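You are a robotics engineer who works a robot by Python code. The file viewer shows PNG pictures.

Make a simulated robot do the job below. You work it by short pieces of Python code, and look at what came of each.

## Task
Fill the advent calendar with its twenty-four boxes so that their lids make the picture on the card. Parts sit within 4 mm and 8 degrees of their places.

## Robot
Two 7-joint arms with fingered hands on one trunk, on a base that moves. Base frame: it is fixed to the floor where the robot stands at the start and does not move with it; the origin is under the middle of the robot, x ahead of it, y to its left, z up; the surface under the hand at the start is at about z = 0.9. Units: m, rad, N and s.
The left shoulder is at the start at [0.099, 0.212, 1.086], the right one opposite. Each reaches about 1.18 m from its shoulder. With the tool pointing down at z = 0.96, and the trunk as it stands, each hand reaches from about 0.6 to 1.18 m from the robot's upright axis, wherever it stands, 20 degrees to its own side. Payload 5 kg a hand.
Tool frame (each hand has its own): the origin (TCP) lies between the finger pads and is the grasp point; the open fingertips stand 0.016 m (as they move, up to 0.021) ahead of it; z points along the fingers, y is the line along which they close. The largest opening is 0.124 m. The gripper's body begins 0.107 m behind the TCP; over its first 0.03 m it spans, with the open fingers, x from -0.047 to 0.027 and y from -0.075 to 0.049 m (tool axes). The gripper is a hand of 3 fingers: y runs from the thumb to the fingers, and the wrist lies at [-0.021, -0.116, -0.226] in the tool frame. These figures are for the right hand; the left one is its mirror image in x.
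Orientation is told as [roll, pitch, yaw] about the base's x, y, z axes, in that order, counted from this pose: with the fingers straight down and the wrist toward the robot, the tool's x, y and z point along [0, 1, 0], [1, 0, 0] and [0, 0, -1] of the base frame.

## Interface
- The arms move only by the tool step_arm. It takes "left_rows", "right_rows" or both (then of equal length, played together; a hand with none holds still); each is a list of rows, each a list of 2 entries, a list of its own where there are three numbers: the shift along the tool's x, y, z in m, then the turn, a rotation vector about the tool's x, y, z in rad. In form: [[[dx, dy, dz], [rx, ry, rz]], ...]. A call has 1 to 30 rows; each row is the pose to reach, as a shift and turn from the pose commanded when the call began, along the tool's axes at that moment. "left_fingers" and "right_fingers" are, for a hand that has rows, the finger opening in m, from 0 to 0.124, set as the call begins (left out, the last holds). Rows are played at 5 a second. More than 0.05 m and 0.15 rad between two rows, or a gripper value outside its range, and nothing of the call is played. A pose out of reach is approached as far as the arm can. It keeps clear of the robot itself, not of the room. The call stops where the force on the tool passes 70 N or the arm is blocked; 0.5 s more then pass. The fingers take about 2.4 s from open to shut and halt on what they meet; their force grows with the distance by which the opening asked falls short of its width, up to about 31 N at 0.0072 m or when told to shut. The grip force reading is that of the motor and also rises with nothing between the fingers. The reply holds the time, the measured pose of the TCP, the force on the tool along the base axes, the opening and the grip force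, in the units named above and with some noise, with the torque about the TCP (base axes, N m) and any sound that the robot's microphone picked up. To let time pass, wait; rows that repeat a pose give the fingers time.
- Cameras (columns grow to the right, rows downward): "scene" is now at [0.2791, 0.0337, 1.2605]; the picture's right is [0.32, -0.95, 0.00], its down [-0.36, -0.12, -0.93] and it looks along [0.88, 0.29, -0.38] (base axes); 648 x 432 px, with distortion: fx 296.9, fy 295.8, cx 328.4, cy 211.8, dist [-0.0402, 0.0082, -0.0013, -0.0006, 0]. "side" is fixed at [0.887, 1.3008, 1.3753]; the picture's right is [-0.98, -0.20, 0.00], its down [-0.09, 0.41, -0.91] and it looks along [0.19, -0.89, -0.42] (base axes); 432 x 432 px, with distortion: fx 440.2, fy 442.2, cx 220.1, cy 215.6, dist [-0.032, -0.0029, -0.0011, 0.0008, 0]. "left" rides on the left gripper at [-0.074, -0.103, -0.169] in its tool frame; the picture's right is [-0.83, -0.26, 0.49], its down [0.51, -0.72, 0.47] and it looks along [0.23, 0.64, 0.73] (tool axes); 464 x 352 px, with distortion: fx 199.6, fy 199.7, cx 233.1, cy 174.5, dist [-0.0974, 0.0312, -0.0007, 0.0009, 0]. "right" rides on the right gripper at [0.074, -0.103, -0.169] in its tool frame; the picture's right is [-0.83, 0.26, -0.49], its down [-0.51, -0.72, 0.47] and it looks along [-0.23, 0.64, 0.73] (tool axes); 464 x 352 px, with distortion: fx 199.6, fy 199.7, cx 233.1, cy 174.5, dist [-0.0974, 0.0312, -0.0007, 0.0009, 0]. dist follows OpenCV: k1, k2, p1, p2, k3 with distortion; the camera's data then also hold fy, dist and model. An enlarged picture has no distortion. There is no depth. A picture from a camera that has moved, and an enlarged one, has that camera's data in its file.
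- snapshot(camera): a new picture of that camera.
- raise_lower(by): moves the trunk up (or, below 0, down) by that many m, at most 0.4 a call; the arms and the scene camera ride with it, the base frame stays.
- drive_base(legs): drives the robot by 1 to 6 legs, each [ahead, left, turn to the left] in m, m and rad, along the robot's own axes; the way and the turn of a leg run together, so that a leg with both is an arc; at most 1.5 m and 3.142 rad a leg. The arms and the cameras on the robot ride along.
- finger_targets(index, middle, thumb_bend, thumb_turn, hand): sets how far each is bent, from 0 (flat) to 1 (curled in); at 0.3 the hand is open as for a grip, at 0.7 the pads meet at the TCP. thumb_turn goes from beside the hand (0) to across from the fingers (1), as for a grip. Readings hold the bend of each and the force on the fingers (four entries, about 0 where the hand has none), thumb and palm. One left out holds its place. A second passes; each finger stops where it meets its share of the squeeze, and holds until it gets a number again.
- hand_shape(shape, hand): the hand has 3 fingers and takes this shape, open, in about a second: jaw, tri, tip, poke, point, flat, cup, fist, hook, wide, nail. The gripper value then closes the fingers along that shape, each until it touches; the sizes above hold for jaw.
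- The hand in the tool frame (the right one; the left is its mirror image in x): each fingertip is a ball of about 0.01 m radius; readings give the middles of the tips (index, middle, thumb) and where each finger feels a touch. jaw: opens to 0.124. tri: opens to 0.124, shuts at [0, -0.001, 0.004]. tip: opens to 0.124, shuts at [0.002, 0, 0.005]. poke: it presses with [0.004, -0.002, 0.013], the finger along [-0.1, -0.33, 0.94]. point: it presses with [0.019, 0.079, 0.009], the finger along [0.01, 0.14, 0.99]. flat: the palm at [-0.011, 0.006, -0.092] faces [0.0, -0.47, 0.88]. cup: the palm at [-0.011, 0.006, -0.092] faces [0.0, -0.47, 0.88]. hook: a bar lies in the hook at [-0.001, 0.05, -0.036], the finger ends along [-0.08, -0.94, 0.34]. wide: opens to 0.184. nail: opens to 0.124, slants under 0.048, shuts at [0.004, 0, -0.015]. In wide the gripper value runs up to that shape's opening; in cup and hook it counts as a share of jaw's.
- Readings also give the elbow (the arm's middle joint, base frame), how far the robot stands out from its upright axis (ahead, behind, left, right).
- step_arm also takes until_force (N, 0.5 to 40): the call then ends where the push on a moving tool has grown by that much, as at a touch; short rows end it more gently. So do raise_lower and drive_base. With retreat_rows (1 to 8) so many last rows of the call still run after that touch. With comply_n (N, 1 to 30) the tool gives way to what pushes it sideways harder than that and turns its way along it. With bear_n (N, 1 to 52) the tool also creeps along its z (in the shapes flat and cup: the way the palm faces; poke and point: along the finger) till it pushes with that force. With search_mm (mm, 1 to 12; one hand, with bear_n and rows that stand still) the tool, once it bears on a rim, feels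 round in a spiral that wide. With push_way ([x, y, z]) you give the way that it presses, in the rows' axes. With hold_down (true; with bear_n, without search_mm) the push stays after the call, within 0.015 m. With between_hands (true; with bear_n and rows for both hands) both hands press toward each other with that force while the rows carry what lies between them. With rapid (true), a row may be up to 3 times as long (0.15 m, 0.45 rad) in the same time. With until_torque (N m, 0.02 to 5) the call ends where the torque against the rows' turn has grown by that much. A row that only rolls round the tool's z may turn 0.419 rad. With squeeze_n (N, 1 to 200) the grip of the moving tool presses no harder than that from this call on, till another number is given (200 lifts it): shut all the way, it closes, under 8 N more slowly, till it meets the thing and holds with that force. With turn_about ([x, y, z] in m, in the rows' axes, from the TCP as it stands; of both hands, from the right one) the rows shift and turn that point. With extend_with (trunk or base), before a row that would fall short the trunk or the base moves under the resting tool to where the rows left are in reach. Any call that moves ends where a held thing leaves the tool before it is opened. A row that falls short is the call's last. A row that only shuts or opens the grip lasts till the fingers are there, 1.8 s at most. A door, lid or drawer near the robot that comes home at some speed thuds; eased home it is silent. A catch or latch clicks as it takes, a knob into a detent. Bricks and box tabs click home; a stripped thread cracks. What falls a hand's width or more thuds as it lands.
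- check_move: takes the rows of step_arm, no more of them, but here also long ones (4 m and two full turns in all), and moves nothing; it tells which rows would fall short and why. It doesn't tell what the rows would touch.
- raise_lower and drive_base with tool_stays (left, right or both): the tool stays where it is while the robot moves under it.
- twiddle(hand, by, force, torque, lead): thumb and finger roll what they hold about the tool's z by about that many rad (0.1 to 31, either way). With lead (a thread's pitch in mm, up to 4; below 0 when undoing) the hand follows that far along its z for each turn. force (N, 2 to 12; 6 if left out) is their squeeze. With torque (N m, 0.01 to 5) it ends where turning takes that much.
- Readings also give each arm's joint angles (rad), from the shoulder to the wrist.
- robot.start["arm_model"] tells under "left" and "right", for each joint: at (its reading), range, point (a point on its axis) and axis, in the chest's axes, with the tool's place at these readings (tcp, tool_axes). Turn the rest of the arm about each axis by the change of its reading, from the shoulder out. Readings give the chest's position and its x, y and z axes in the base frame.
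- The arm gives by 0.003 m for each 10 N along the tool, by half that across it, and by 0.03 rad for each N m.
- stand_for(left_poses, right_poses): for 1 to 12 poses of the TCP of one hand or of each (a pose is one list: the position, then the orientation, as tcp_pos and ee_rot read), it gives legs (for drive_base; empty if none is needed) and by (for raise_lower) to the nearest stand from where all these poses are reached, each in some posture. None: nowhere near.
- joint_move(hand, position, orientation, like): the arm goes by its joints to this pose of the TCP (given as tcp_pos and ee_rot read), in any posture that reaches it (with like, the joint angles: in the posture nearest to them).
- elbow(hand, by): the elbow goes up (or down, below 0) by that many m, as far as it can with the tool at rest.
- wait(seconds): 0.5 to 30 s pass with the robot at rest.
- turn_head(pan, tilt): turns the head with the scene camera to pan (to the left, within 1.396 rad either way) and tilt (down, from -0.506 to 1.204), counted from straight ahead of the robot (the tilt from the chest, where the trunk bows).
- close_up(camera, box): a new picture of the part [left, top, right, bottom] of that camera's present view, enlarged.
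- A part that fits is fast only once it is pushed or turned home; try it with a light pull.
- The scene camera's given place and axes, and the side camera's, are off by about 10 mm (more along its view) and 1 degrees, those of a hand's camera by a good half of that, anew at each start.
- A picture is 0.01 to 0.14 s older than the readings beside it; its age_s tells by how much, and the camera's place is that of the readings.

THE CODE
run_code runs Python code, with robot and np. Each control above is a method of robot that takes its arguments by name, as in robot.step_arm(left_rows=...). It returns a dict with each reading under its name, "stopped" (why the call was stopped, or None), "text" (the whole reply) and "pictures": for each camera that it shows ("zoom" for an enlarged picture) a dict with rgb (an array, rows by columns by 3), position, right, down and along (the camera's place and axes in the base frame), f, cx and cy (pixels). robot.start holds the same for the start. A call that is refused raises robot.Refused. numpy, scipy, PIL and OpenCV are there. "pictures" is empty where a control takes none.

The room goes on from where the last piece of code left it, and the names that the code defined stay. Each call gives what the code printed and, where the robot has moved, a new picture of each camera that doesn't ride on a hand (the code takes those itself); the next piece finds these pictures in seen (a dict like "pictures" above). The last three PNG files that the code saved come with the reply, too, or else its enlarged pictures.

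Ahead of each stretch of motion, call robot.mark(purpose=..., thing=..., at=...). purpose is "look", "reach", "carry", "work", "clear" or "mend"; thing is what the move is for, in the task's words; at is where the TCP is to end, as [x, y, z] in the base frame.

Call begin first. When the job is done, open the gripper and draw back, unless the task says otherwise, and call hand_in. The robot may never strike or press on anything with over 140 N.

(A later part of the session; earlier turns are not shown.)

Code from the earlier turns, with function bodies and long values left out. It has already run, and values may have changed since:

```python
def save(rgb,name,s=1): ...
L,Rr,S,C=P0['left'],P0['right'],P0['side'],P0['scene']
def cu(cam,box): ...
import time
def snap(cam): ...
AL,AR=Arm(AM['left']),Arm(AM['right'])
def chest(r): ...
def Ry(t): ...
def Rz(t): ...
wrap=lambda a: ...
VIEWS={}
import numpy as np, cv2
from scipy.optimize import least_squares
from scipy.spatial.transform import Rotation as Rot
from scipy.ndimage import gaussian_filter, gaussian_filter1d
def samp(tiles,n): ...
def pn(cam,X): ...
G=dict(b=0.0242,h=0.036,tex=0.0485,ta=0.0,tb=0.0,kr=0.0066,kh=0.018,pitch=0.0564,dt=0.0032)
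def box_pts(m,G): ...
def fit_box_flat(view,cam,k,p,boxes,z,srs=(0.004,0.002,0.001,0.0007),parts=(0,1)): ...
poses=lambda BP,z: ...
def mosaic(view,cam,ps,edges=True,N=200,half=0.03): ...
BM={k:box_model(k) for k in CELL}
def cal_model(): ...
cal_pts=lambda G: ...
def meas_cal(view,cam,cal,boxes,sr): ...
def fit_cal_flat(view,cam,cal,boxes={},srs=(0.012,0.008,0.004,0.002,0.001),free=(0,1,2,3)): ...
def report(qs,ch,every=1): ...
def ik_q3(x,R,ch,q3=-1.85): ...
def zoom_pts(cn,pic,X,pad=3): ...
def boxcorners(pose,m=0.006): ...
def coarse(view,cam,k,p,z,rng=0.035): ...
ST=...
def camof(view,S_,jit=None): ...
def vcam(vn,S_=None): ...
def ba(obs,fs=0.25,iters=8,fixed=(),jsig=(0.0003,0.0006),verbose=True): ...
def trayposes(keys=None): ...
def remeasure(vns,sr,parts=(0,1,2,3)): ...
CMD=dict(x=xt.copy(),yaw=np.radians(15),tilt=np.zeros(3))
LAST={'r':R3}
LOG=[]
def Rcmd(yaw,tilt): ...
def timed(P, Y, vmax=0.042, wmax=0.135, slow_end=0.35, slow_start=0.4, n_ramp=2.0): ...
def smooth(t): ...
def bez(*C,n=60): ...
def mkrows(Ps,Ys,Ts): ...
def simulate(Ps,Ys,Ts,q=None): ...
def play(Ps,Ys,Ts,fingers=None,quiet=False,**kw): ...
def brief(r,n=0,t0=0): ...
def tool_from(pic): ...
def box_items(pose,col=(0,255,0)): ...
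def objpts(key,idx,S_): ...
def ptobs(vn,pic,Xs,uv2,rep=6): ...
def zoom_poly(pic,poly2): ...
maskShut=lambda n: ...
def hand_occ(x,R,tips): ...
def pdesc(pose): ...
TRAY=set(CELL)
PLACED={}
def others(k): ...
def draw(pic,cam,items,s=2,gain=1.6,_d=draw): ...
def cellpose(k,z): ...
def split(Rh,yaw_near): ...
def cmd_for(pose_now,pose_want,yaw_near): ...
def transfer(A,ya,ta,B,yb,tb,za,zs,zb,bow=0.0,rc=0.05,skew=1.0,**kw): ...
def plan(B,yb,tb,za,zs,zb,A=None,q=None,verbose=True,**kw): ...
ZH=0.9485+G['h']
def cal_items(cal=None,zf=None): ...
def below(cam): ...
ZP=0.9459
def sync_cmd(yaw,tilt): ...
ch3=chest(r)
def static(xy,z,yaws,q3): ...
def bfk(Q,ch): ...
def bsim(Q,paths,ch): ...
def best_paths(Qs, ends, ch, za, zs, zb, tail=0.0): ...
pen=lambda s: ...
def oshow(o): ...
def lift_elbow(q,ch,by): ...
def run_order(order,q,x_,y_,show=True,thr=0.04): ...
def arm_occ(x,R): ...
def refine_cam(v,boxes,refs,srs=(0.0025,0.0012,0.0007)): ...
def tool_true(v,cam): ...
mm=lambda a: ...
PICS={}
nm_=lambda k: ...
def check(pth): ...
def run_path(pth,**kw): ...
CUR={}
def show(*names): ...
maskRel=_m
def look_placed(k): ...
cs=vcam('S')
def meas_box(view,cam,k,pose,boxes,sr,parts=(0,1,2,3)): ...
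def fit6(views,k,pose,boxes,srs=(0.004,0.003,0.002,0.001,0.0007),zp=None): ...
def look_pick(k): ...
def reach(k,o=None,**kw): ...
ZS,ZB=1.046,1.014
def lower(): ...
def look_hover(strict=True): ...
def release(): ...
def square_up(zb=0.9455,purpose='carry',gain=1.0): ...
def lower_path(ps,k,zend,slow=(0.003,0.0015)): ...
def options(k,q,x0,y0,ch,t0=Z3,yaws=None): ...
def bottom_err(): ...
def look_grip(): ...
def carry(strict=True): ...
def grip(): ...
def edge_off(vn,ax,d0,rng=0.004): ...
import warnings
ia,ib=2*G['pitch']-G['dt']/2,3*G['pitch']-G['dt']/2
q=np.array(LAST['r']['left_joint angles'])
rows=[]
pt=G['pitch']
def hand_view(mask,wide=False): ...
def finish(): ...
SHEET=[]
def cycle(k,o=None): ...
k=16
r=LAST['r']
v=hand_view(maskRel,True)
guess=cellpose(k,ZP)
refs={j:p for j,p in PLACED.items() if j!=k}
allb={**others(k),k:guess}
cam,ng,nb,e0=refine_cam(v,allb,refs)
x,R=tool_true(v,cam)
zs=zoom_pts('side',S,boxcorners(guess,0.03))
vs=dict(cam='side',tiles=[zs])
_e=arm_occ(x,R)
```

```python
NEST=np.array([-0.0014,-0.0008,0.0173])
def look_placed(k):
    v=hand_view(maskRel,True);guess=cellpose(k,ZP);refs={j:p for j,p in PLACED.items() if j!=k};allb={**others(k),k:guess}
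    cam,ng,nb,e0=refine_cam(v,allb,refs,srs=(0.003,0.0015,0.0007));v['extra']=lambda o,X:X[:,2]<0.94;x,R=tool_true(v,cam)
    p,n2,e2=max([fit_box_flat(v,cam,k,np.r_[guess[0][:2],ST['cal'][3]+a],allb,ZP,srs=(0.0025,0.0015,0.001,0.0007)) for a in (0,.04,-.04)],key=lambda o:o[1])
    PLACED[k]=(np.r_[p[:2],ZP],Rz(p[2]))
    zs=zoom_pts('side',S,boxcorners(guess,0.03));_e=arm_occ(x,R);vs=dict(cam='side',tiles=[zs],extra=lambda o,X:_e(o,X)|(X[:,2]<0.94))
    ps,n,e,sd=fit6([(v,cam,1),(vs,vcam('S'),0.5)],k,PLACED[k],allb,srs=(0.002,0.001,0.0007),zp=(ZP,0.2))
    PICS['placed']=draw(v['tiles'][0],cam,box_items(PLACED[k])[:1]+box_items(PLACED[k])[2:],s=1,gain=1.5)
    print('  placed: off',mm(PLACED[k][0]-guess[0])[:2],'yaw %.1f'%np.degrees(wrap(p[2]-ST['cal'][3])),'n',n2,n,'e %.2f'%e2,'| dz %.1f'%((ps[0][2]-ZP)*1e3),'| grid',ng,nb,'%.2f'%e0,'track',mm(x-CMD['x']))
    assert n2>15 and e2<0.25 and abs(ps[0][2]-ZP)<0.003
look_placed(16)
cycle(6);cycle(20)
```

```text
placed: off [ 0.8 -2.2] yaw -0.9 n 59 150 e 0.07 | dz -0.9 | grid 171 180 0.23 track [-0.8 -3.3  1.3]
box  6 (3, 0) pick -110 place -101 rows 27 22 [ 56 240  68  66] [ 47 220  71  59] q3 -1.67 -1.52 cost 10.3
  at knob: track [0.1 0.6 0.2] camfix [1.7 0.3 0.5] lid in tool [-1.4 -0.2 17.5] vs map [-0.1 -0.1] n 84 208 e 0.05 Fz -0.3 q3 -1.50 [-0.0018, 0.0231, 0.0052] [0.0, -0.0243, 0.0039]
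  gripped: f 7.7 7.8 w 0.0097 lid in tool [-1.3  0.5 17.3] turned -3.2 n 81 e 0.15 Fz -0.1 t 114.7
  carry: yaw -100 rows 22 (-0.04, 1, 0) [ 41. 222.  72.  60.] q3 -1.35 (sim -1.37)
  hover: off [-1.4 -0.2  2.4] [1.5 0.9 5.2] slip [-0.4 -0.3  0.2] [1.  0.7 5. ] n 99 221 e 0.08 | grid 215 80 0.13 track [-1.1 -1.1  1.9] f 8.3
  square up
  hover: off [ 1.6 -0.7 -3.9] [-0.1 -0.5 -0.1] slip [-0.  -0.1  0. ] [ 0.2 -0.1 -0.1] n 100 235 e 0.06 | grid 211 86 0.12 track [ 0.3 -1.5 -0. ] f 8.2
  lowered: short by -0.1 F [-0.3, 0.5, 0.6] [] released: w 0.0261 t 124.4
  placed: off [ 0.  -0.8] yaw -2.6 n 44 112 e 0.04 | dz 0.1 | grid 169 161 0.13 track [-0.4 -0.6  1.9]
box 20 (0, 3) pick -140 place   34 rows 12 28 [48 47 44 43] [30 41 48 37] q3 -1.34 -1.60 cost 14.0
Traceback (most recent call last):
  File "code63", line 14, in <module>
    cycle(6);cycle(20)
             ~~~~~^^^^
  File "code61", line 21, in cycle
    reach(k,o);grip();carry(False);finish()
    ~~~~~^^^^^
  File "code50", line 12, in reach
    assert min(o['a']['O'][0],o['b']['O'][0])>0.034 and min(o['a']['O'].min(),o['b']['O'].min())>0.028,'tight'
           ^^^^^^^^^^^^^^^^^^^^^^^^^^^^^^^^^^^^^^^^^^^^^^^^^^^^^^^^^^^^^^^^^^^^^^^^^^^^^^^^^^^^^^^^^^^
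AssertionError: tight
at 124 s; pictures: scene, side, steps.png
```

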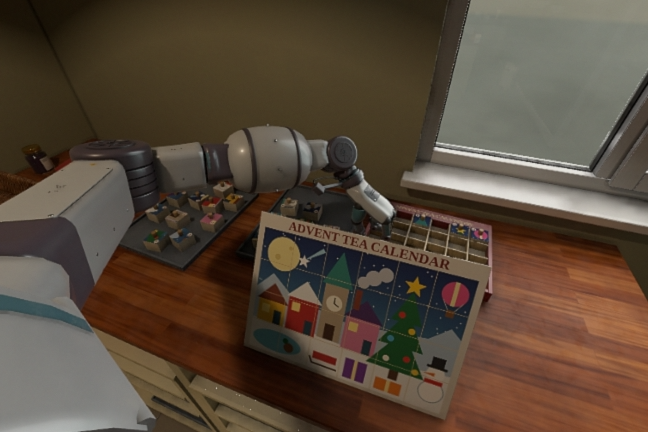

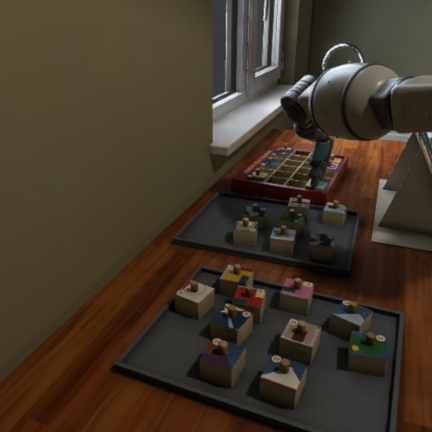

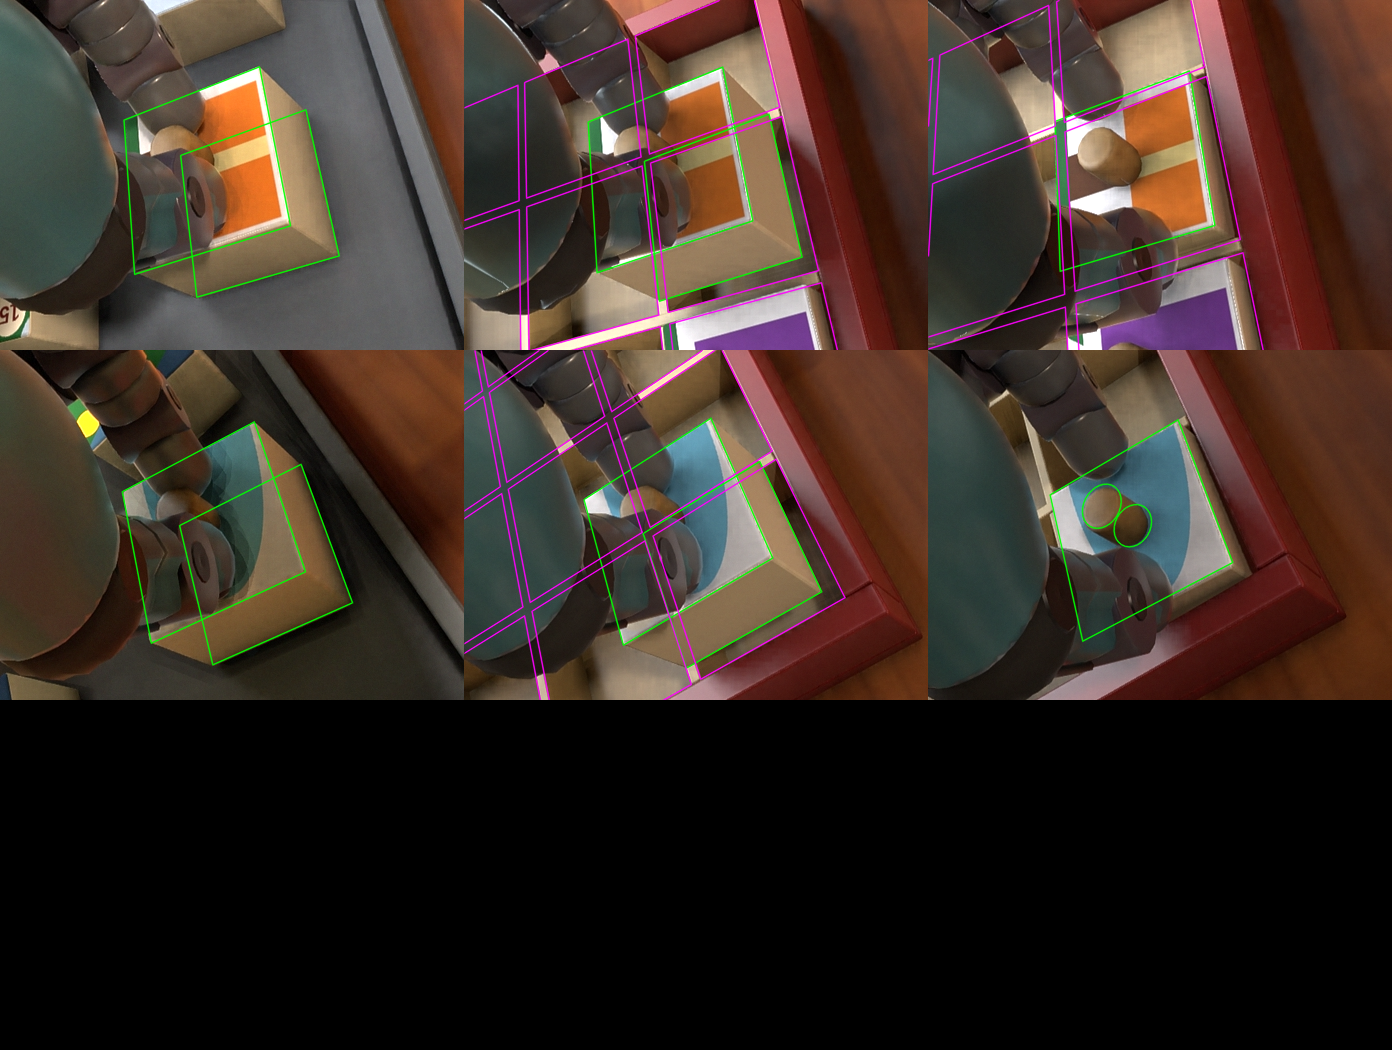

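```python
YSLIP=np.radians(2.2)
def refine_cam(v,boxes,refs,srs=(0.003,0.0015,0.0007),sig=0.0006):
    jit=np.zeros(6);cam=camof(v,ST)
    ks=[k for k,ps in refs.items() if np.linalg.norm(ps[0]-cam[0])<0.36];dl={k:np.zeros(3) for k in ks}
    pose=lambda k,d:(refs[k][0]+[d[0],d[1],0],Rz(d[2])@refs[k][1])
    for sr in srs:
        cam=camof(v,ST,jit);ms=[]
        i,um,n=meas_cal(v,cam,ST['cal'],boxes,sr);ng=len(i);nb=0
        if ng: ms.append((None,objpts('cal',i,ST),um,n))
        for k in ks:
            i,um,n=meas_box(v,cam,k,pose(k,dl[k]),boxes,sr,(0,1))
            if len(i)>10: ms.append((k,box_pts(BM[k],G)[i],um,n));nb+=len(i)
        if ng+nb<20: return camof(v,ST),0,0,9
        act=[m[0] for m in ms if m[0] is not None];x0=np.r_[jit,np.concatenate([dl[k] for k in act]) if act else []]
        def res(p):
            c=camof(v,ST,p[:6]);rr=[];j=6
            for k,X,um,n in ms:
                if k is not None: ps=pose(k,p[j:j+3]);j+=3;X=X@ps[1].T+ps[0]
                rr.append(((pn(c,X)-um)*n).sum(1)*np.linalg.norm(X-c[0],axis=1)*1e3)
            pr=np.r_[p[:3]/0.001,p[3:6]/0.002,(p[6:].reshape(-1,3)/[sig,sig,sig*25]).ravel()]*0.45
            return np.r_[np.concatenate(rr),np.repeat(pr/4,16)]
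        s=least_squares(res,x0,loss='cauchy',f_scale=max(0.25,sr*200),x_scale=np.r_[[1e-3]*6,[1e-3,1e-3,.02]*len(act)],max_nfev=25);jit=s.x[:6]
        for j,k in enumerate(act): dl[k]=s.x[6+3*j:9+3*j]
    e=float(np.median(abs(s.fun[:ng+nb])))
    if refs is not None and ng>80 and e<0.15:
        for m in ms:
            if m[0] in PLACED and len(m[1])>40: PLACED[m[0]]=pose(m[0],dl[m[0]]*0.7)
    return camof(v,ST,jit),ng,nb,e
look_placed(6)
q=np.array(LAST['r']['left_joint angles']);print(q,LAST['r']['left_elbow'])
for by in (0.12,0.16):
    q1=lift_elbow(q,ch3,by);print(by,q1.round(2));run_order([20,5,1,7,13,17,14,9],q1,CMD['x'],CMD['yaw'],thr=0.04)
```

```text
placed: off [-0.  -0.2] yaw -2.6 n 44 107 e 0.04 | dz 0.6 | grid 169 161 0.09 track [-0.3 -0.7  0.8]
[ 1.29   1.044 -1.326  1.52   1.948 -1.033 -1.114] [0.6223, 0.603, 1.2603]
0.12 [ 1.84  1.   -2.13  1.52  2.4  -0.77 -1.34]
      box 20 (0, 3) pick -100 place   74 rows 12 28 [ 87 115 100  56] [125  56  53 -50] q3 -2.07 -2.62 cost 91.2
      box  5 (1, 2) pick  -30 place -134 rows 20 20 [136  33  57 -74] [ 87  55  68 -32] q3 -2.70 -2.04 cost 186.8
      box  1 (1, 0) pick -120 place   52 rows 17 27 [95 55 70 57] [ 84 125 167  59] q3 -2.21 -2.11 cost 8.8
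      box  7 (2, 0) pick  -30 place   58 rows 17 18 [ 89 126 141  55] [ 81 179 143  56] q3 -2.29 -2.11 cost 7.0
      box 13 (2, 2) pick  -30 place   64 rows 20 23 [ 66 183 156  52] [ 80 184 158  51] q3 -2.31 -2.00 cost 8.8
      box 17 (1, 1) pick  -20 place   74 rows 25 24 [ 64 185 125  45] [ 91 107 127  46] q3 -2.34 -1.95 cost 11.2
      box 14 (1, 3) pick  -20 place   73 rows 23 26 [ 83 107  83  52] [ 90 115  86  42] q3 -2.31 -1.95 cost 11.3
      box  9 (3, 5) pick  -40 place  -30 rows 23 27 [98 95 54 49] [ 42 105  57  61] q3 -1.88 -2.06 cost 11.7
0.16 [ 1.99  0.93 -2.38  1.52  2.62 -0.7  -1.48]
      box 20 (0, 3) pick -180 place   -6 rows 15 28 [72 22 22 12] [  84   -2   -5 -171] q3 -2.31 -3.42 cost 406.0
      box  5 (1, 2) pick  -30 place -134 rows 17 20 [ 127   50  154 -170] [101  55  68 -88] q3 -2.94 -2.16 cost 525.2
      box  1 (1, 0) pick -120 place   52 rows 17 28 [109  55  71  35] [ 98 125 167  39] q3 -2.37 -2.21 cost 13.9
      box  7 (2, 0) pick  -50 place   38 rows 19 18 [116  73 115  53] [ 63 170 117  77] q3 -2.16 -2.10 cost 7.5
      box 13 (2, 2) pick  -30 place   64 rows 20 23 [ 62 171 156  57] [ 80 184 158  47] q3 -2.28 -1.96 cost 9.2
      box 17 (1, 1) pick  -20 place   74 rows 25 24 [ 61 185 125  51] [ 88 107 127  42] q3 -2.31 -1.91 cost 11.5
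      box 14 (1, 3) pick  -20 place   73 rows 23 26 [ 80 107  83  48] [ 82 115  86  37] q3 -2.24 -1.90 cost 12.7
      box  9 (3, 5) pick  -40 place  -30 rows 23 27 [ 85 115  54  44] [ 44 105  57  58] q3 -1.91 -2.08 cost 11.8
at 124 s; pictures: 498_zoom.png, 499_zoom.png, 500_zoom.png
```

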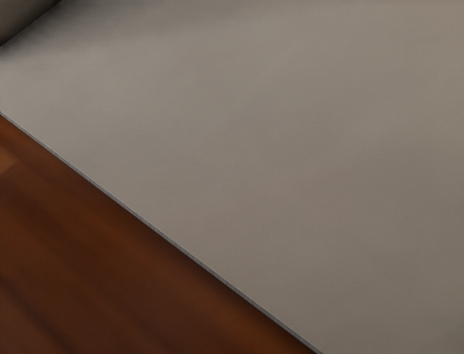

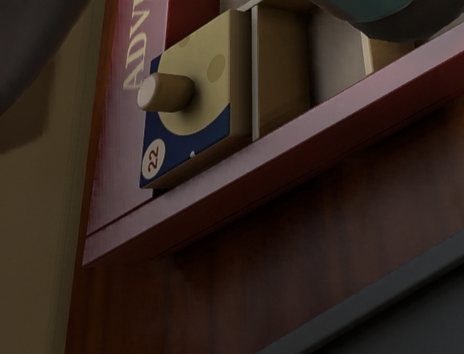

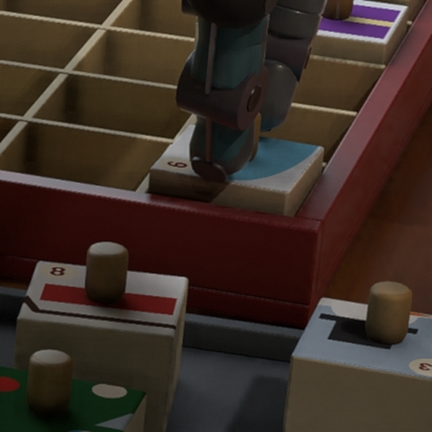

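```python
_opt=options
def options(*a,**kw):
    res=_opt(*a,**kw)
    for o in res: o['raw']=o['cost'];o['cost']+=15*(o['b']['q'][2]+1.95)**2
    return sorted(res,key=lambda o:o['cost'])
t0=time.time()
for by,order in ((0.06,[20,5,1,7,13,17,14,9,19,8,15,23,4,11,21,3,18]),(0.11,[1,19,8,23,15,20,5,7,13,17,14,9,4,11,21,3,18])):
    q1=lift_elbow(q,ch3,by);print(by,q1.round(2));print(run_order(order,q1,CMD['x'],CMD['yaw'],thr=0.04)[0])
print(time.time()-t0)
```

```text
0.06 [ 1.57  1.05 -1.73  1.52  2.15 -0.9  -1.2 ]
      box 20 (0, 3) pick -120 place   54 rows 12 28 [ 67  77  70 102] [85 69 73 77] q3 -1.67 -1.94 cost 8.0
      box  5 (1, 2) pick   40 place  -64 rows 17 19 [90 71 97 80] [ 96 115 164  93] q3 -2.11 -1.96 cost 7.2
      box  1 (1, 0) pick -150 place   22 rows 17 27 [ 99 116 154  74] [ 62 107 155  73] q3 -1.74 -1.79 cost 9.2
      box  7 (2, 0) pick  -40 place   48 rows 17 18 [ 64 109 129 120] [ 50 142 131  56] q3 -1.83 -1.78 cost 7.7
      box 13 (2, 2) pick  -60 place   34 rows 20 24 [ 52 177 118  62] [ 46 168 120  67] q3 -2.10 -1.79 cost 10.1
      box 17 (1, 1) pick  -40 place   54 rows 25 24 [ 52 169  95  57] [ 59 119  97  49] q3 -2.20 -1.73 cost 11.0
      box 14 (1, 3) pick  -40 place   53 rows 25 27 [65 96 35 30] [ 46 124  40  38] q3 -1.77 -1.69 cost 18.5
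E0.05 box  9 (3, 5) pick   40 place   50 rows 23 26 [ 95 125 131  70] [ 38 143 133  42] q3 -2.12 -1.92 cost 14.8
      box 19 (3, 1) pick  -30 place   54 rows 19 17 [ 46 219 163  49] [ 52 153 209  62] q3 -2.26 -2.07 cost 8.0
      box  8 (3, 2) pick  -30 place   54 rows 16 17 [ 52 184 212  53] [ 55 219 200  53] q3 -2.30 -2.06 cost 7.0
      box 15 (2, 4) pick    0 place  -89 rows 14 18 [ 58 196 202  54] [ 63 183 159  55] q3 -2.30 -1.92 cost 6.5
      box 23 (2, 5) pick   80 place   -9 rows 27 18 [ 44 186 161  35] [ 52 166 185  37] q3 -2.30 -2.18 cost 14.7
      box  4 (2, 1) pick  120 place  -68 rows 25 30 [ 76 131 113  49] [ 77 124 115  48] q3 -2.32 -2.16 cost 12.5
      box 11 (2, 3) pick -130 place   48 rows 19 29 [ 84 171  90  67] [ 67 155  92  59] q3 -1.96 -1.93 cost 9.7
      box 21 (0, 1) pick  110 place  -60 rows 24 28 [ 73 137 102  53] [ 97  54 104  70] q3 -2.01 -1.84 cost 10.6
      box  3 (1, 4) pick   90 place  -97 rows 25 30 [ 66  56 140  71] [ 49 127 115  62] q3 -2.07 -1.68 cost 12.4
      box 18 (1, 5) pick -130 place  -22 rows 24 26 [ 56 127 117  71] [ 57 110 133  64] q3 -1.73 -1.74 cost 10.8
178.59750538139605
0.11 [ 1.8   1.01 -2.07  1.52  2.35 -0.79 -1.31]
      box  1 (1, 0) pick -110 place   62 rows 13 27 [ 84 212 172  87] [ 78 129 156  69] q3 -2.13 -1.98 cost 8.0
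      box 19 (3, 1) pick  -30 place   54 rows 18 17 [ 71 129 158  72] [ 49 153 209  57] q3 -2.20 -2.02 cost 7.5
      box  8 (3, 2) pick  -30 place   54 rows 16 17 [ 51 219 212  61] [ 52 219 200  57] q3 -2.26 -2.02 cost 6.9
E0.05 box 23 (2, 5) pick   80 place   -9 rows 12 18 [ 47 235 202  34] [ 55 166 185  36] q3 -2.35 -2.21 cost 15.2
      box 15 (2, 4) pick  -80 place -169 rows 19 18 [ 79 130 176  51] [64 86 51 70] q3 -2.07 -1.90 cost 7.8
      box 20 (0, 3) pick -100 place   74 rows 16 28 [72 81 54 73] [96 56 53 38] q3 -1.93 -2.24 cost 12.4
      box  5 (1, 2) pick  100 place   -4 rows 17 19 [106  52  57  35] [ 96  71 132  35] q3 -2.39 -2.33 cost 15.5
      box  7 (2, 0) pick  -60 place   28 rows 21 18 [103  75  99  31] [ 55 165 101  62] q3 -2.08 -2.08 cost 12.6
      box 13 (2, 2) pick  -40 place   54 rows 20 23 [ 60 166 144  51] [ 73 178 146  56] q3 -2.31 -1.95 cost 8.7
      box 17 (1, 1) pick  -20 place   74 rows 25 24 [ 56 179 125  54] [ 87 107 127  40] q3 -2.30 -1.89 cost 11.7
      box 14 (1, 3) pick  -20 place   73 rows 23 26 [ 79 107  83  46] [ 79 115  86  35] q3 -2.22 -1.88 cost 13.5
      box  9 (3, 5) pick  -40 place  -30 rows 23 27 [ 84 115  54  42] [ 43 105  57  60] q3 -1.89 -2.06 cost 12.6
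      box  4 (2, 1) pick   30 place -158 rows 25 30 [ 52 219 181  64] [88 83 96 68] q3 -2.25 -1.95 cost 11.1
      box 11 (2, 3) pick -130 place   48 rows 19 29 [95 83 90 69] [ 64 178  92  53] q3 -2.05 -1.88 cost 9.7
      box 21 (0, 1) pick  120 place  -50 rows 24 28 [ 70 129  85  56] [101  50  87  55] q3 -1.93 -1.87 cost 10.8
      box  3 (1, 4) pick   90 place  -97 rows 24 30 [ 66  52 150  73] [ 43 127 115  65] q3 -2.02 -1.65 cost 13.3
      box 18 (1, 5) pick -130 place  -22 rows 24 26 [ 50 127 117  71] [ 56 110 133  63] q3 -1.69 -1.74 cost 10.9
188.18902685663042
32.50180959701538
at 124 s; pictures: none, as the robot has not moved
```

```python
def raise_elbow(by,k):
    robot.mark(purpose='reach',thing=nm_(k)+', elbow up to pass over the card',at=CMD['x'].tolist())
    t0=LAST['r']['clock'];r=robot.elbow(hand='left',by=by);LAST['r']=r;brief(r,0,t0)
    xs,sd=sync_cmd(CMD['yaw'],CMD['tilt']);print('  cmd shift',mm(xs-CMD['x']),mm(sd),r['left_finger forces']);assert r['stopped'] is None
    if np.linalg.norm(xs-CMD['x'])>0.0007: CMD['x']=xs
raise_elbow(0.065,20)
cycle(20)
```

```text
rows 0 dt 1.4 stop None tcp [0.8655, 0.1606, 0.9628] [0.013, -0.025, -1.828] F [-0.2, 0.2, 0.2] w 0.0274 0.2 q [ 1.62  1.04 -1.81  1.52  2.19 -0.88 -1.22] sw 102 card 0.062 wall 0.200
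  cmd shift [-0.2  0.3  0.2] [0.5 0.4 0.4] [0.0, 0.1, 0.1, 0.1, 0.0, 0.0]
box 20 (0, 3) pick -110 place   64 rows 12 28 [71 95 84 99] [85 75 76 69] q3 -1.74 -2.00 cost 8.0
  at knob: track [ 1.4 -1.3 -1.1] camfix [ 0.4 -0.5 -0.8] lid in tool [-3.4 -1.7 16.2] vs map [-0.2  0.2] n 56 648 e 0.03 Fz -0.3 q3 -1.74 [-0.0023, 0.023, 0.0048] [-0.0003, -0.0233, 0.0037]
  gripped: f 2.3 2.3 w 0.0094 lid in tool [-1.6 -0.7 16.9] turned -0.9 n 57 e 0.15 Fz 0.2 t 129.7
Traceback (most recent call last):
  File "code61", line 21, in cycle
    reach(k,o);grip();carry(False);finish()
               ~~~~^^
  File "code59", line 13, in grip
    def grip(): _grip(10)
                ~~~~~^^^^
  File "code51", line 16, in grip
    look_grip()
    ~~~~~~~~~^^
  File "code58", line 11, in look_grip
    assert n>28 and e<0.25 and min(f[0],f[4])>4 and r['left_grip_width']>0.002 and CUR['inhand'][0][2]<0.0195 and abs(CUR['inhand'][0][0]+0.0015)<0.0035
           ^^^^^^^^^^^^^^^^^^^^^^^^^^^^^^^^^^^^^^^^^^^^^^^^^^^^^^^^^^^^^^^^^^^^^^^^^^^^^^^^^^^^^^^^^^^^^^^^^^^^^^^^^^^^^^^^^^^^^^^^^^^^^^^^^^^^^^^^^^^^^
AssertionError
at 130 s; pictures: scene, side, steps.png
```

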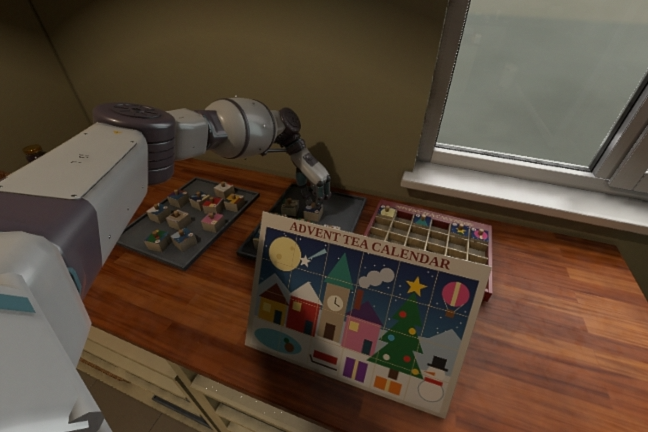

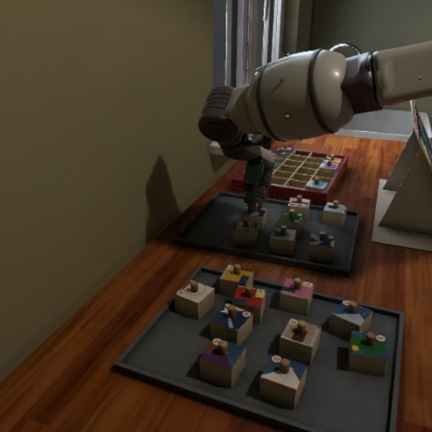

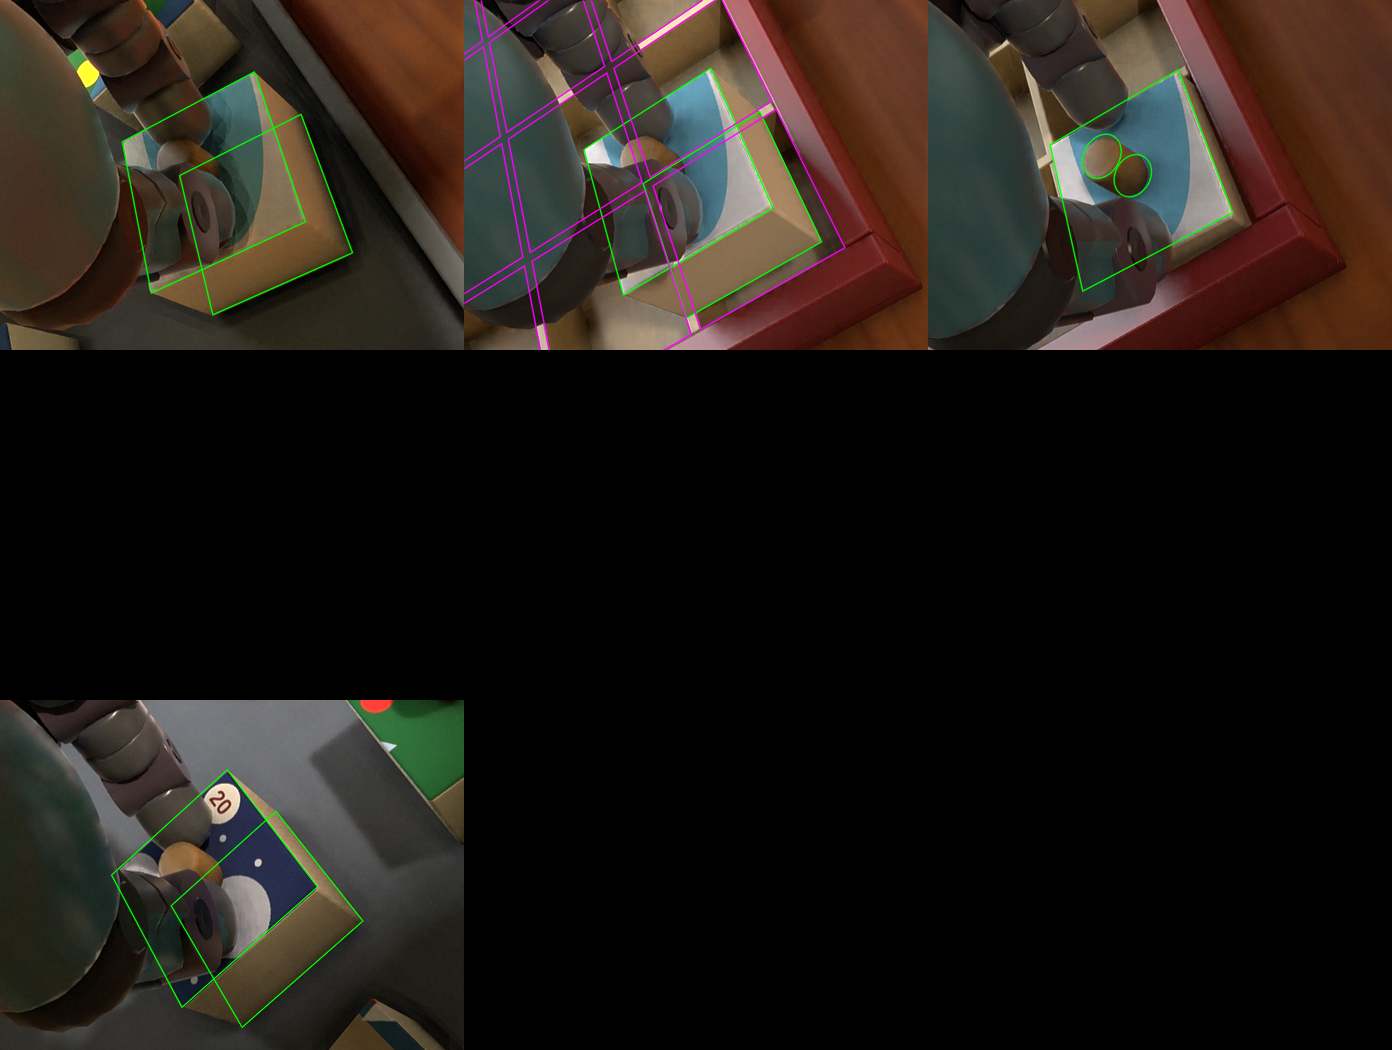

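```python
def settle_grip():
    for i in range(2):
        f=LAST['r']['left_finger forces']
        if min(f[0],f[4])>6: break
        LAST['r']=robot.wait(seconds=0.5);print('  (waited for the pinch)')
def grip(sq=10):
    k=CUR['k'];d=CUR['rel']-NEST;d=np.where(abs(d)>np.array([0.001,0.002,0.0008]),d*0.8,0);x1=CMD['x']+Rcmd(CMD['yaw'],CMD['tilt'])@d;CUR['rel']=CUR['rel']-d
    robot.mark(purpose='reach',thing=nm_(k),at=x1.tolist());n=6 if abs(d).max()>0 else 4
    r=play([x1]*n,[CMD['yaw']]*n,[CMD['tilt']]*n,fingers=0.0,squeeze_n=sq,quiet=True);assert r['stopped'] is None
    settle_grip();look_grip()
def sheet(n=1): SHEET.append(np.concatenate([PICS[n_][:350,:464] for n_ in ('grip','hover','placed')],1));save(np.concatenate(SHEET[-n:],0),'steps.png')
def cycles(ks):
    for j,k in enumerate(ks):
        for n in ('pick','grip','hover','side','placed'): PICS[n]=np.zeros((350,464,3),np.uint8)
        try: reach(k);grip();carry(False);finish()
        finally: sheet(j+1)
try: settle_grip();look_grip();carry(False);finish()
finally: sheet()
```

```text
(waited for the pinch)
  gripped: f 8.1 8.2 w 0.0087 lid in tool [-1.2  0.1 16.9] turned -3.3 n 58 e 0.15 Fz -0.3 t 130.2
  carry: yaw 64 rows 28 (0, 1, 0) [85. 74. 76. 70.] q3 -1.97 (sim -2.00)
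  hover: off [-1.4 -0.8 -1.4] [-2.9  0.  -1.6] slip [ 0.3 -0.3 -1. ] [-2.6  0.4  0.5] n 70 197 e 0.09 | grid 212 433 0.11 track [-1.9 -1.6 -0.8] f 8.1
  lowered: short by -0.2 F [-0.7, -0.1, 0.1] [] released: w 0.0254 t 140.8
  placed: off [-0.6  0.7] yaw 0.7 n 39 101 e 0.08 | dz 0.0 | grid 165 357 0.12 track [-1.7 -1.   0.3]
at 141 s; pictures: scene, side, steps.png
```

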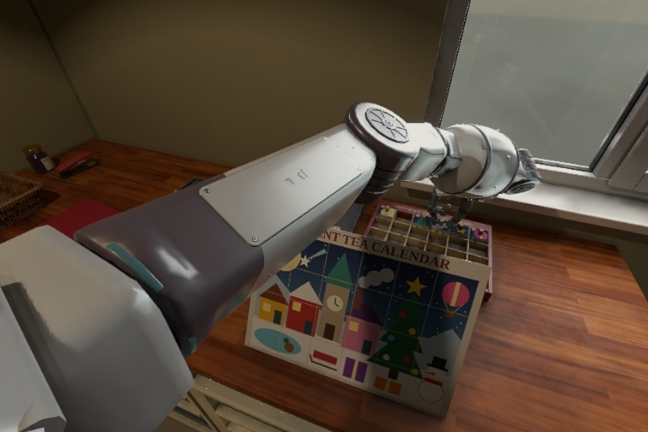

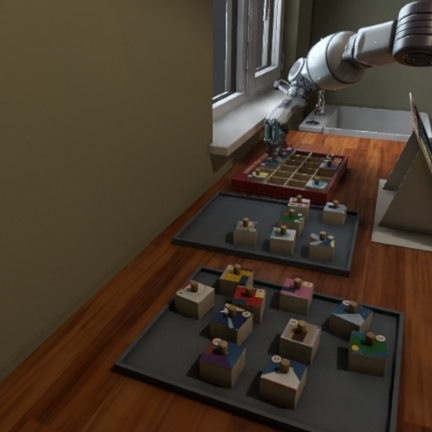

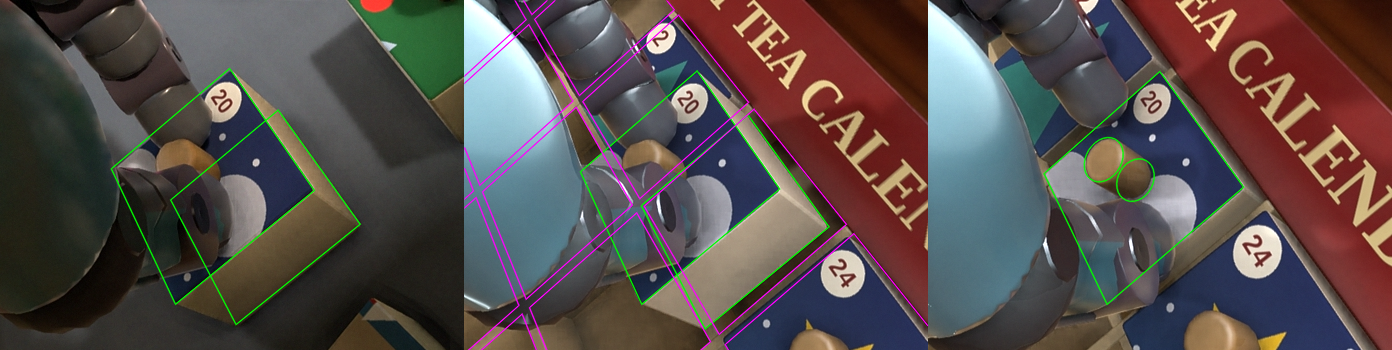

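```python
T0=np.array([-0.0004,-0.00105,0.0002]);YSLIP=np.radians(1.8);XSLIP=np.radians(1.4)
def carry(strict=True):
    k=CUR['k'];r=LAST['r'];Rc_=Rcmd(CMD['yaw'],CMD['tilt'])
    CUR['inhand']=(CUR['inhand'][0]+[0,0.0003,0.0004],Rot.from_rotvec([XSLIP,0,-YSLIP]).as_matrix()@CUR['inhand'][1])
    ps=(CMD['x']+Rc_@CUR['inhand'][0],Rc_@CUR['inhand'][1])
    B,yb,tb=cmd_for(ps,cellpose(k,ZH),CUR['o']['yq']);B=B-T0
    o=best_paths([np.array(r['left_joint angles'])],[(CMD['x'],CMD['yaw'],CMD['tilt'],B,yb,tb)],chest(r),1.002,ZS,ZB,tail=0.038)[0]
    print('  carry: yaw %.0f'%np.degrees(yb),'rows',len(o['path'][0]),o['var'],(o['O']*1e3).round(),end=' ');assert o['O'][0]>0.03 and o['O'].min()>0.02,'tight'
    robot.mark(purpose='carry',thing=nm_(k),at=B.tolist());TRAY.discard(k)
    r=run_path(o['path'],quiet=True);assert r['stopped'] is None
    print('q3 %.2f (sim %.2f)'%(r['left_joint angles'][2],o['q'][2]));look_hover(strict)
def lower():
    k=CUR['k'];tr=CUR['ttrack'];ps=(CUR['pose'][0]-(tr-T0)*np.array([0.35,0.65,0.7]),CUR['pose'][1]);pth=lower_path(ps,k,ZP-0.0002,slow=(0.003,0.0015))
    robot.mark(purpose='carry',thing=nm_(k),at=pth[0][-1].tolist());check(pth)
    r=play(*pth,until_force=4,quiet=True)
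    if r['stopped']:
        xs,_=sync_cmd(pth[1][-1],pth[2][-1]);CMD.update(x=np.r_[pth[0][-1][:2],xs[2]],yaw=float(pth[1][-1]),tilt=pth[2][-1].copy())
    x,R=tool_from(snap('left'));short=0.5*(x[2]+r['left_tcp_pos'][2])-pth[0][-1][2];print('  lowered: short by %.1f'%(short*1e3),'F',r['left_ft_force'],[l for l in r['text'].split('\n') if 'sound' in l or 'hear' in l],end=' ')
    assert short<0.003,'not down'
cycles([5,1,7])
```

```text
box  5 (1, 2) pick   30 place  -74 rows 17 19 [91 74 75 71] [103 120 153  72] q3 -2.21 -1.92 cost 7.2
  at knob: track [-1.6 -0.5 -0.4] camfix [ 0.   0.2 -0.5] lid in tool [-1.7  0.8 16.9] vs map [-0.1 -0.1] n 101 217 e 0.09 Fz -1.2 q3 -2.13 [-0.0021, 0.023, 0.0045] [0.0001, -0.024, 0.0036]
  gripped: f 9.3 9.4 w 0.01 lid in tool [-1.9 -1.6 16.7] turned -5.9 n 93 e 0.12 Fz 0.4 t 146.7
  carry: yaw -72 rows 19 (0, 1, 0) [100. 119. 154.  88.] q3 -1.90 (sim -1.89)
  hover: off [-1.4  0.2  1.1] [ 0.1  0.6 -0.3] slip [-0.6  0.5  0.6] [ 0.1  0.6 -0.2] n 103 266 e 0.07 | grid 464 647 0.12 track [-1.2 -1.3  0.8] f 9.2
rows 12 dt 1.9 stop stopped in row 7 (left hand): the force on the tool changed by as much as was asked; the commanded pose now lies on the row's line, as far along as the tool got tcp [0.9542, 0.0255, 0.9904] [0.006, -0.031, -1.251] F [-2.2, -1.1, 1.2] w 0.0085 9.9 q [ 1.71  0.81 -1.89  1.38  1.87 -0.59 -0.38] sw 105 card 0.109 wall 0.107
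  lowered: short by 28.2 F [-2.2, -1.1, 1.2] [] Traceback (most recent call last):
  File "code68", line 21, in <module>
    cycles([5,1,7])
    ~~~~~~^^^^^^^^^
  File "code67", line 16, in cycles
    try: reach(k);grip();carry(False);finish()
                                      ~~~~~~^^
  File "code61", line 16, in finish
    lower();release()
    ~~~~~^^
  File "code68", line 20, in lower
    assert short<0.003,'not down'
           ^^^^^^^^^^^
AssertionError: not down
at 153 s; pictures: scene, side, steps.png
```

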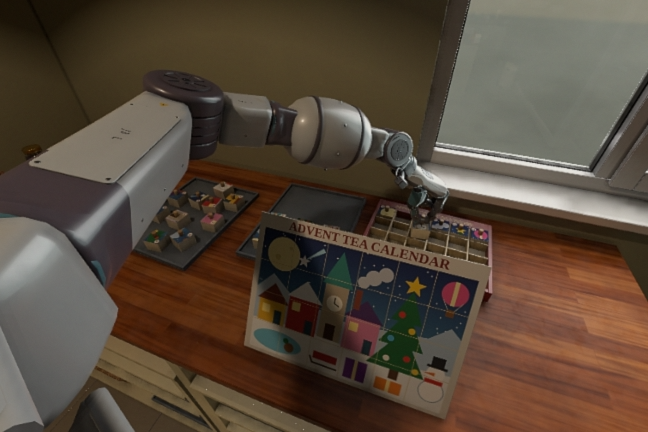

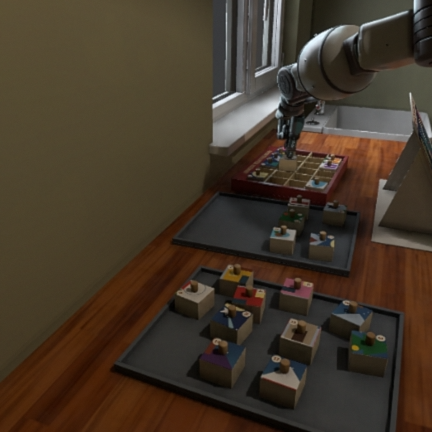

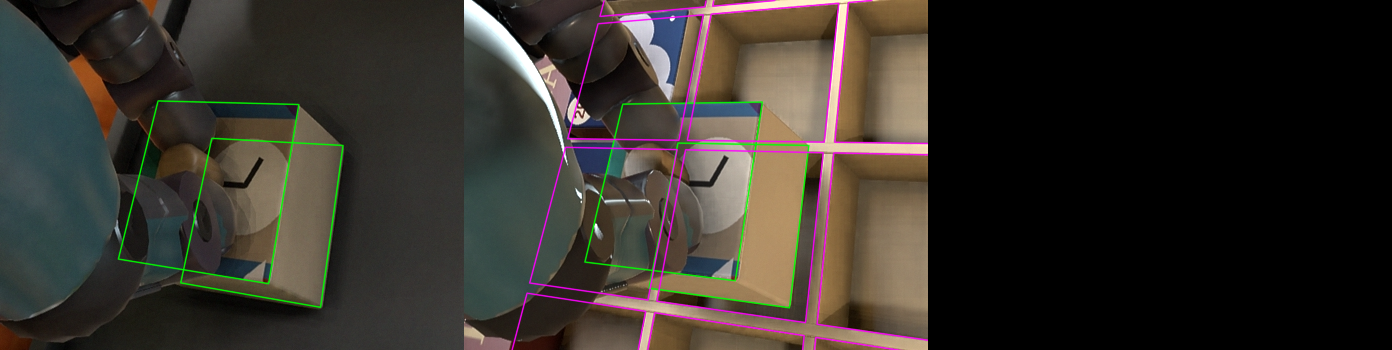

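```python
r=LAST['r'];print(CMD,r['left_finger forces'],r['left_torque']);print(LOG[-1][1][:8],LOG[-1][2][-1],LOG[-1][3][-1],LOG[-2][1][-1],LOG[-2][2][-1],LOG[-2][3][-1])
try: look_hover(False)
finally: save(PICS['hover'],'l4.png',2);save(PICS['side'],'s4.png',2)
print(pdesc(CUR['pose']),pdesc(cellpose(5,ZP)),mm(bottom_err()))
zc=zoom_pts('scene',seen['scene'],boxcorners(CUR['pose'],0.02));save(np.clip(zc['rgb']*2.0,0,255),'c4.png',1.5)
for e in LOG[-2:]:
    rr=e[4];print(mm(np.array(rr['left_tcp_pos'])-e[1][-1]),mm(AL.fk(rr['left_joint angles'],chest(rr))[0]-e[1][-1]))
```

```text
{'x': array([0.9546, 0.027 , 0.9895]), 'yaw': -1.2520009080560213, 'tilt': array([ 0.0103, -0.0292, -0.    ])} [9.6, 0.1, 0.0, 0.0, 9.0, 0.1] [-0.01, -0.02, 0.0]
[[0.9543 0.0271 0.999 ]
 [0.9546 0.027  0.9955]
 [0.9546 0.027  0.9923]
 [0.9546 0.027  0.9899]
 [0.9546 0.027  0.988 ]
 [0.9546 0.027  0.985 ]
 [0.9546 0.027  0.9803]
 [0.9546 0.027  0.9757]] -1.2520009080560213 [ 0.0103 -0.0292 -0.    ] [0.9536 0.0274 1.0008] -1.2577847882079496 [ 0.0006 -0.024  -0.    ]
  hover: off [  0.4  -1.7 -10.5] [-0.1  1.1 10.2] slip [-0.7 -0.5  0. ] [ 0.3  1.1 10. ] n 110 249 e 0.06 | grid 447 626 0.11 track [ 0.2 -2.2  0.5] f 9.0
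c [0.9516 0.0249 0.9734] tilt 1.1 0.2 yaw -1.7 c [0.9512 0.0266 0.9459] tilt 0.0 0.0 yaw -11.9 -3.8
[-1.  -0.2  0.2] [-1.8 -0.8 -0.5]
[-0.4 -1.5 28.5] [ 0.  -1.1 28.1]
at 153 s; pictures: l4.png, s4.png, c4.png
```

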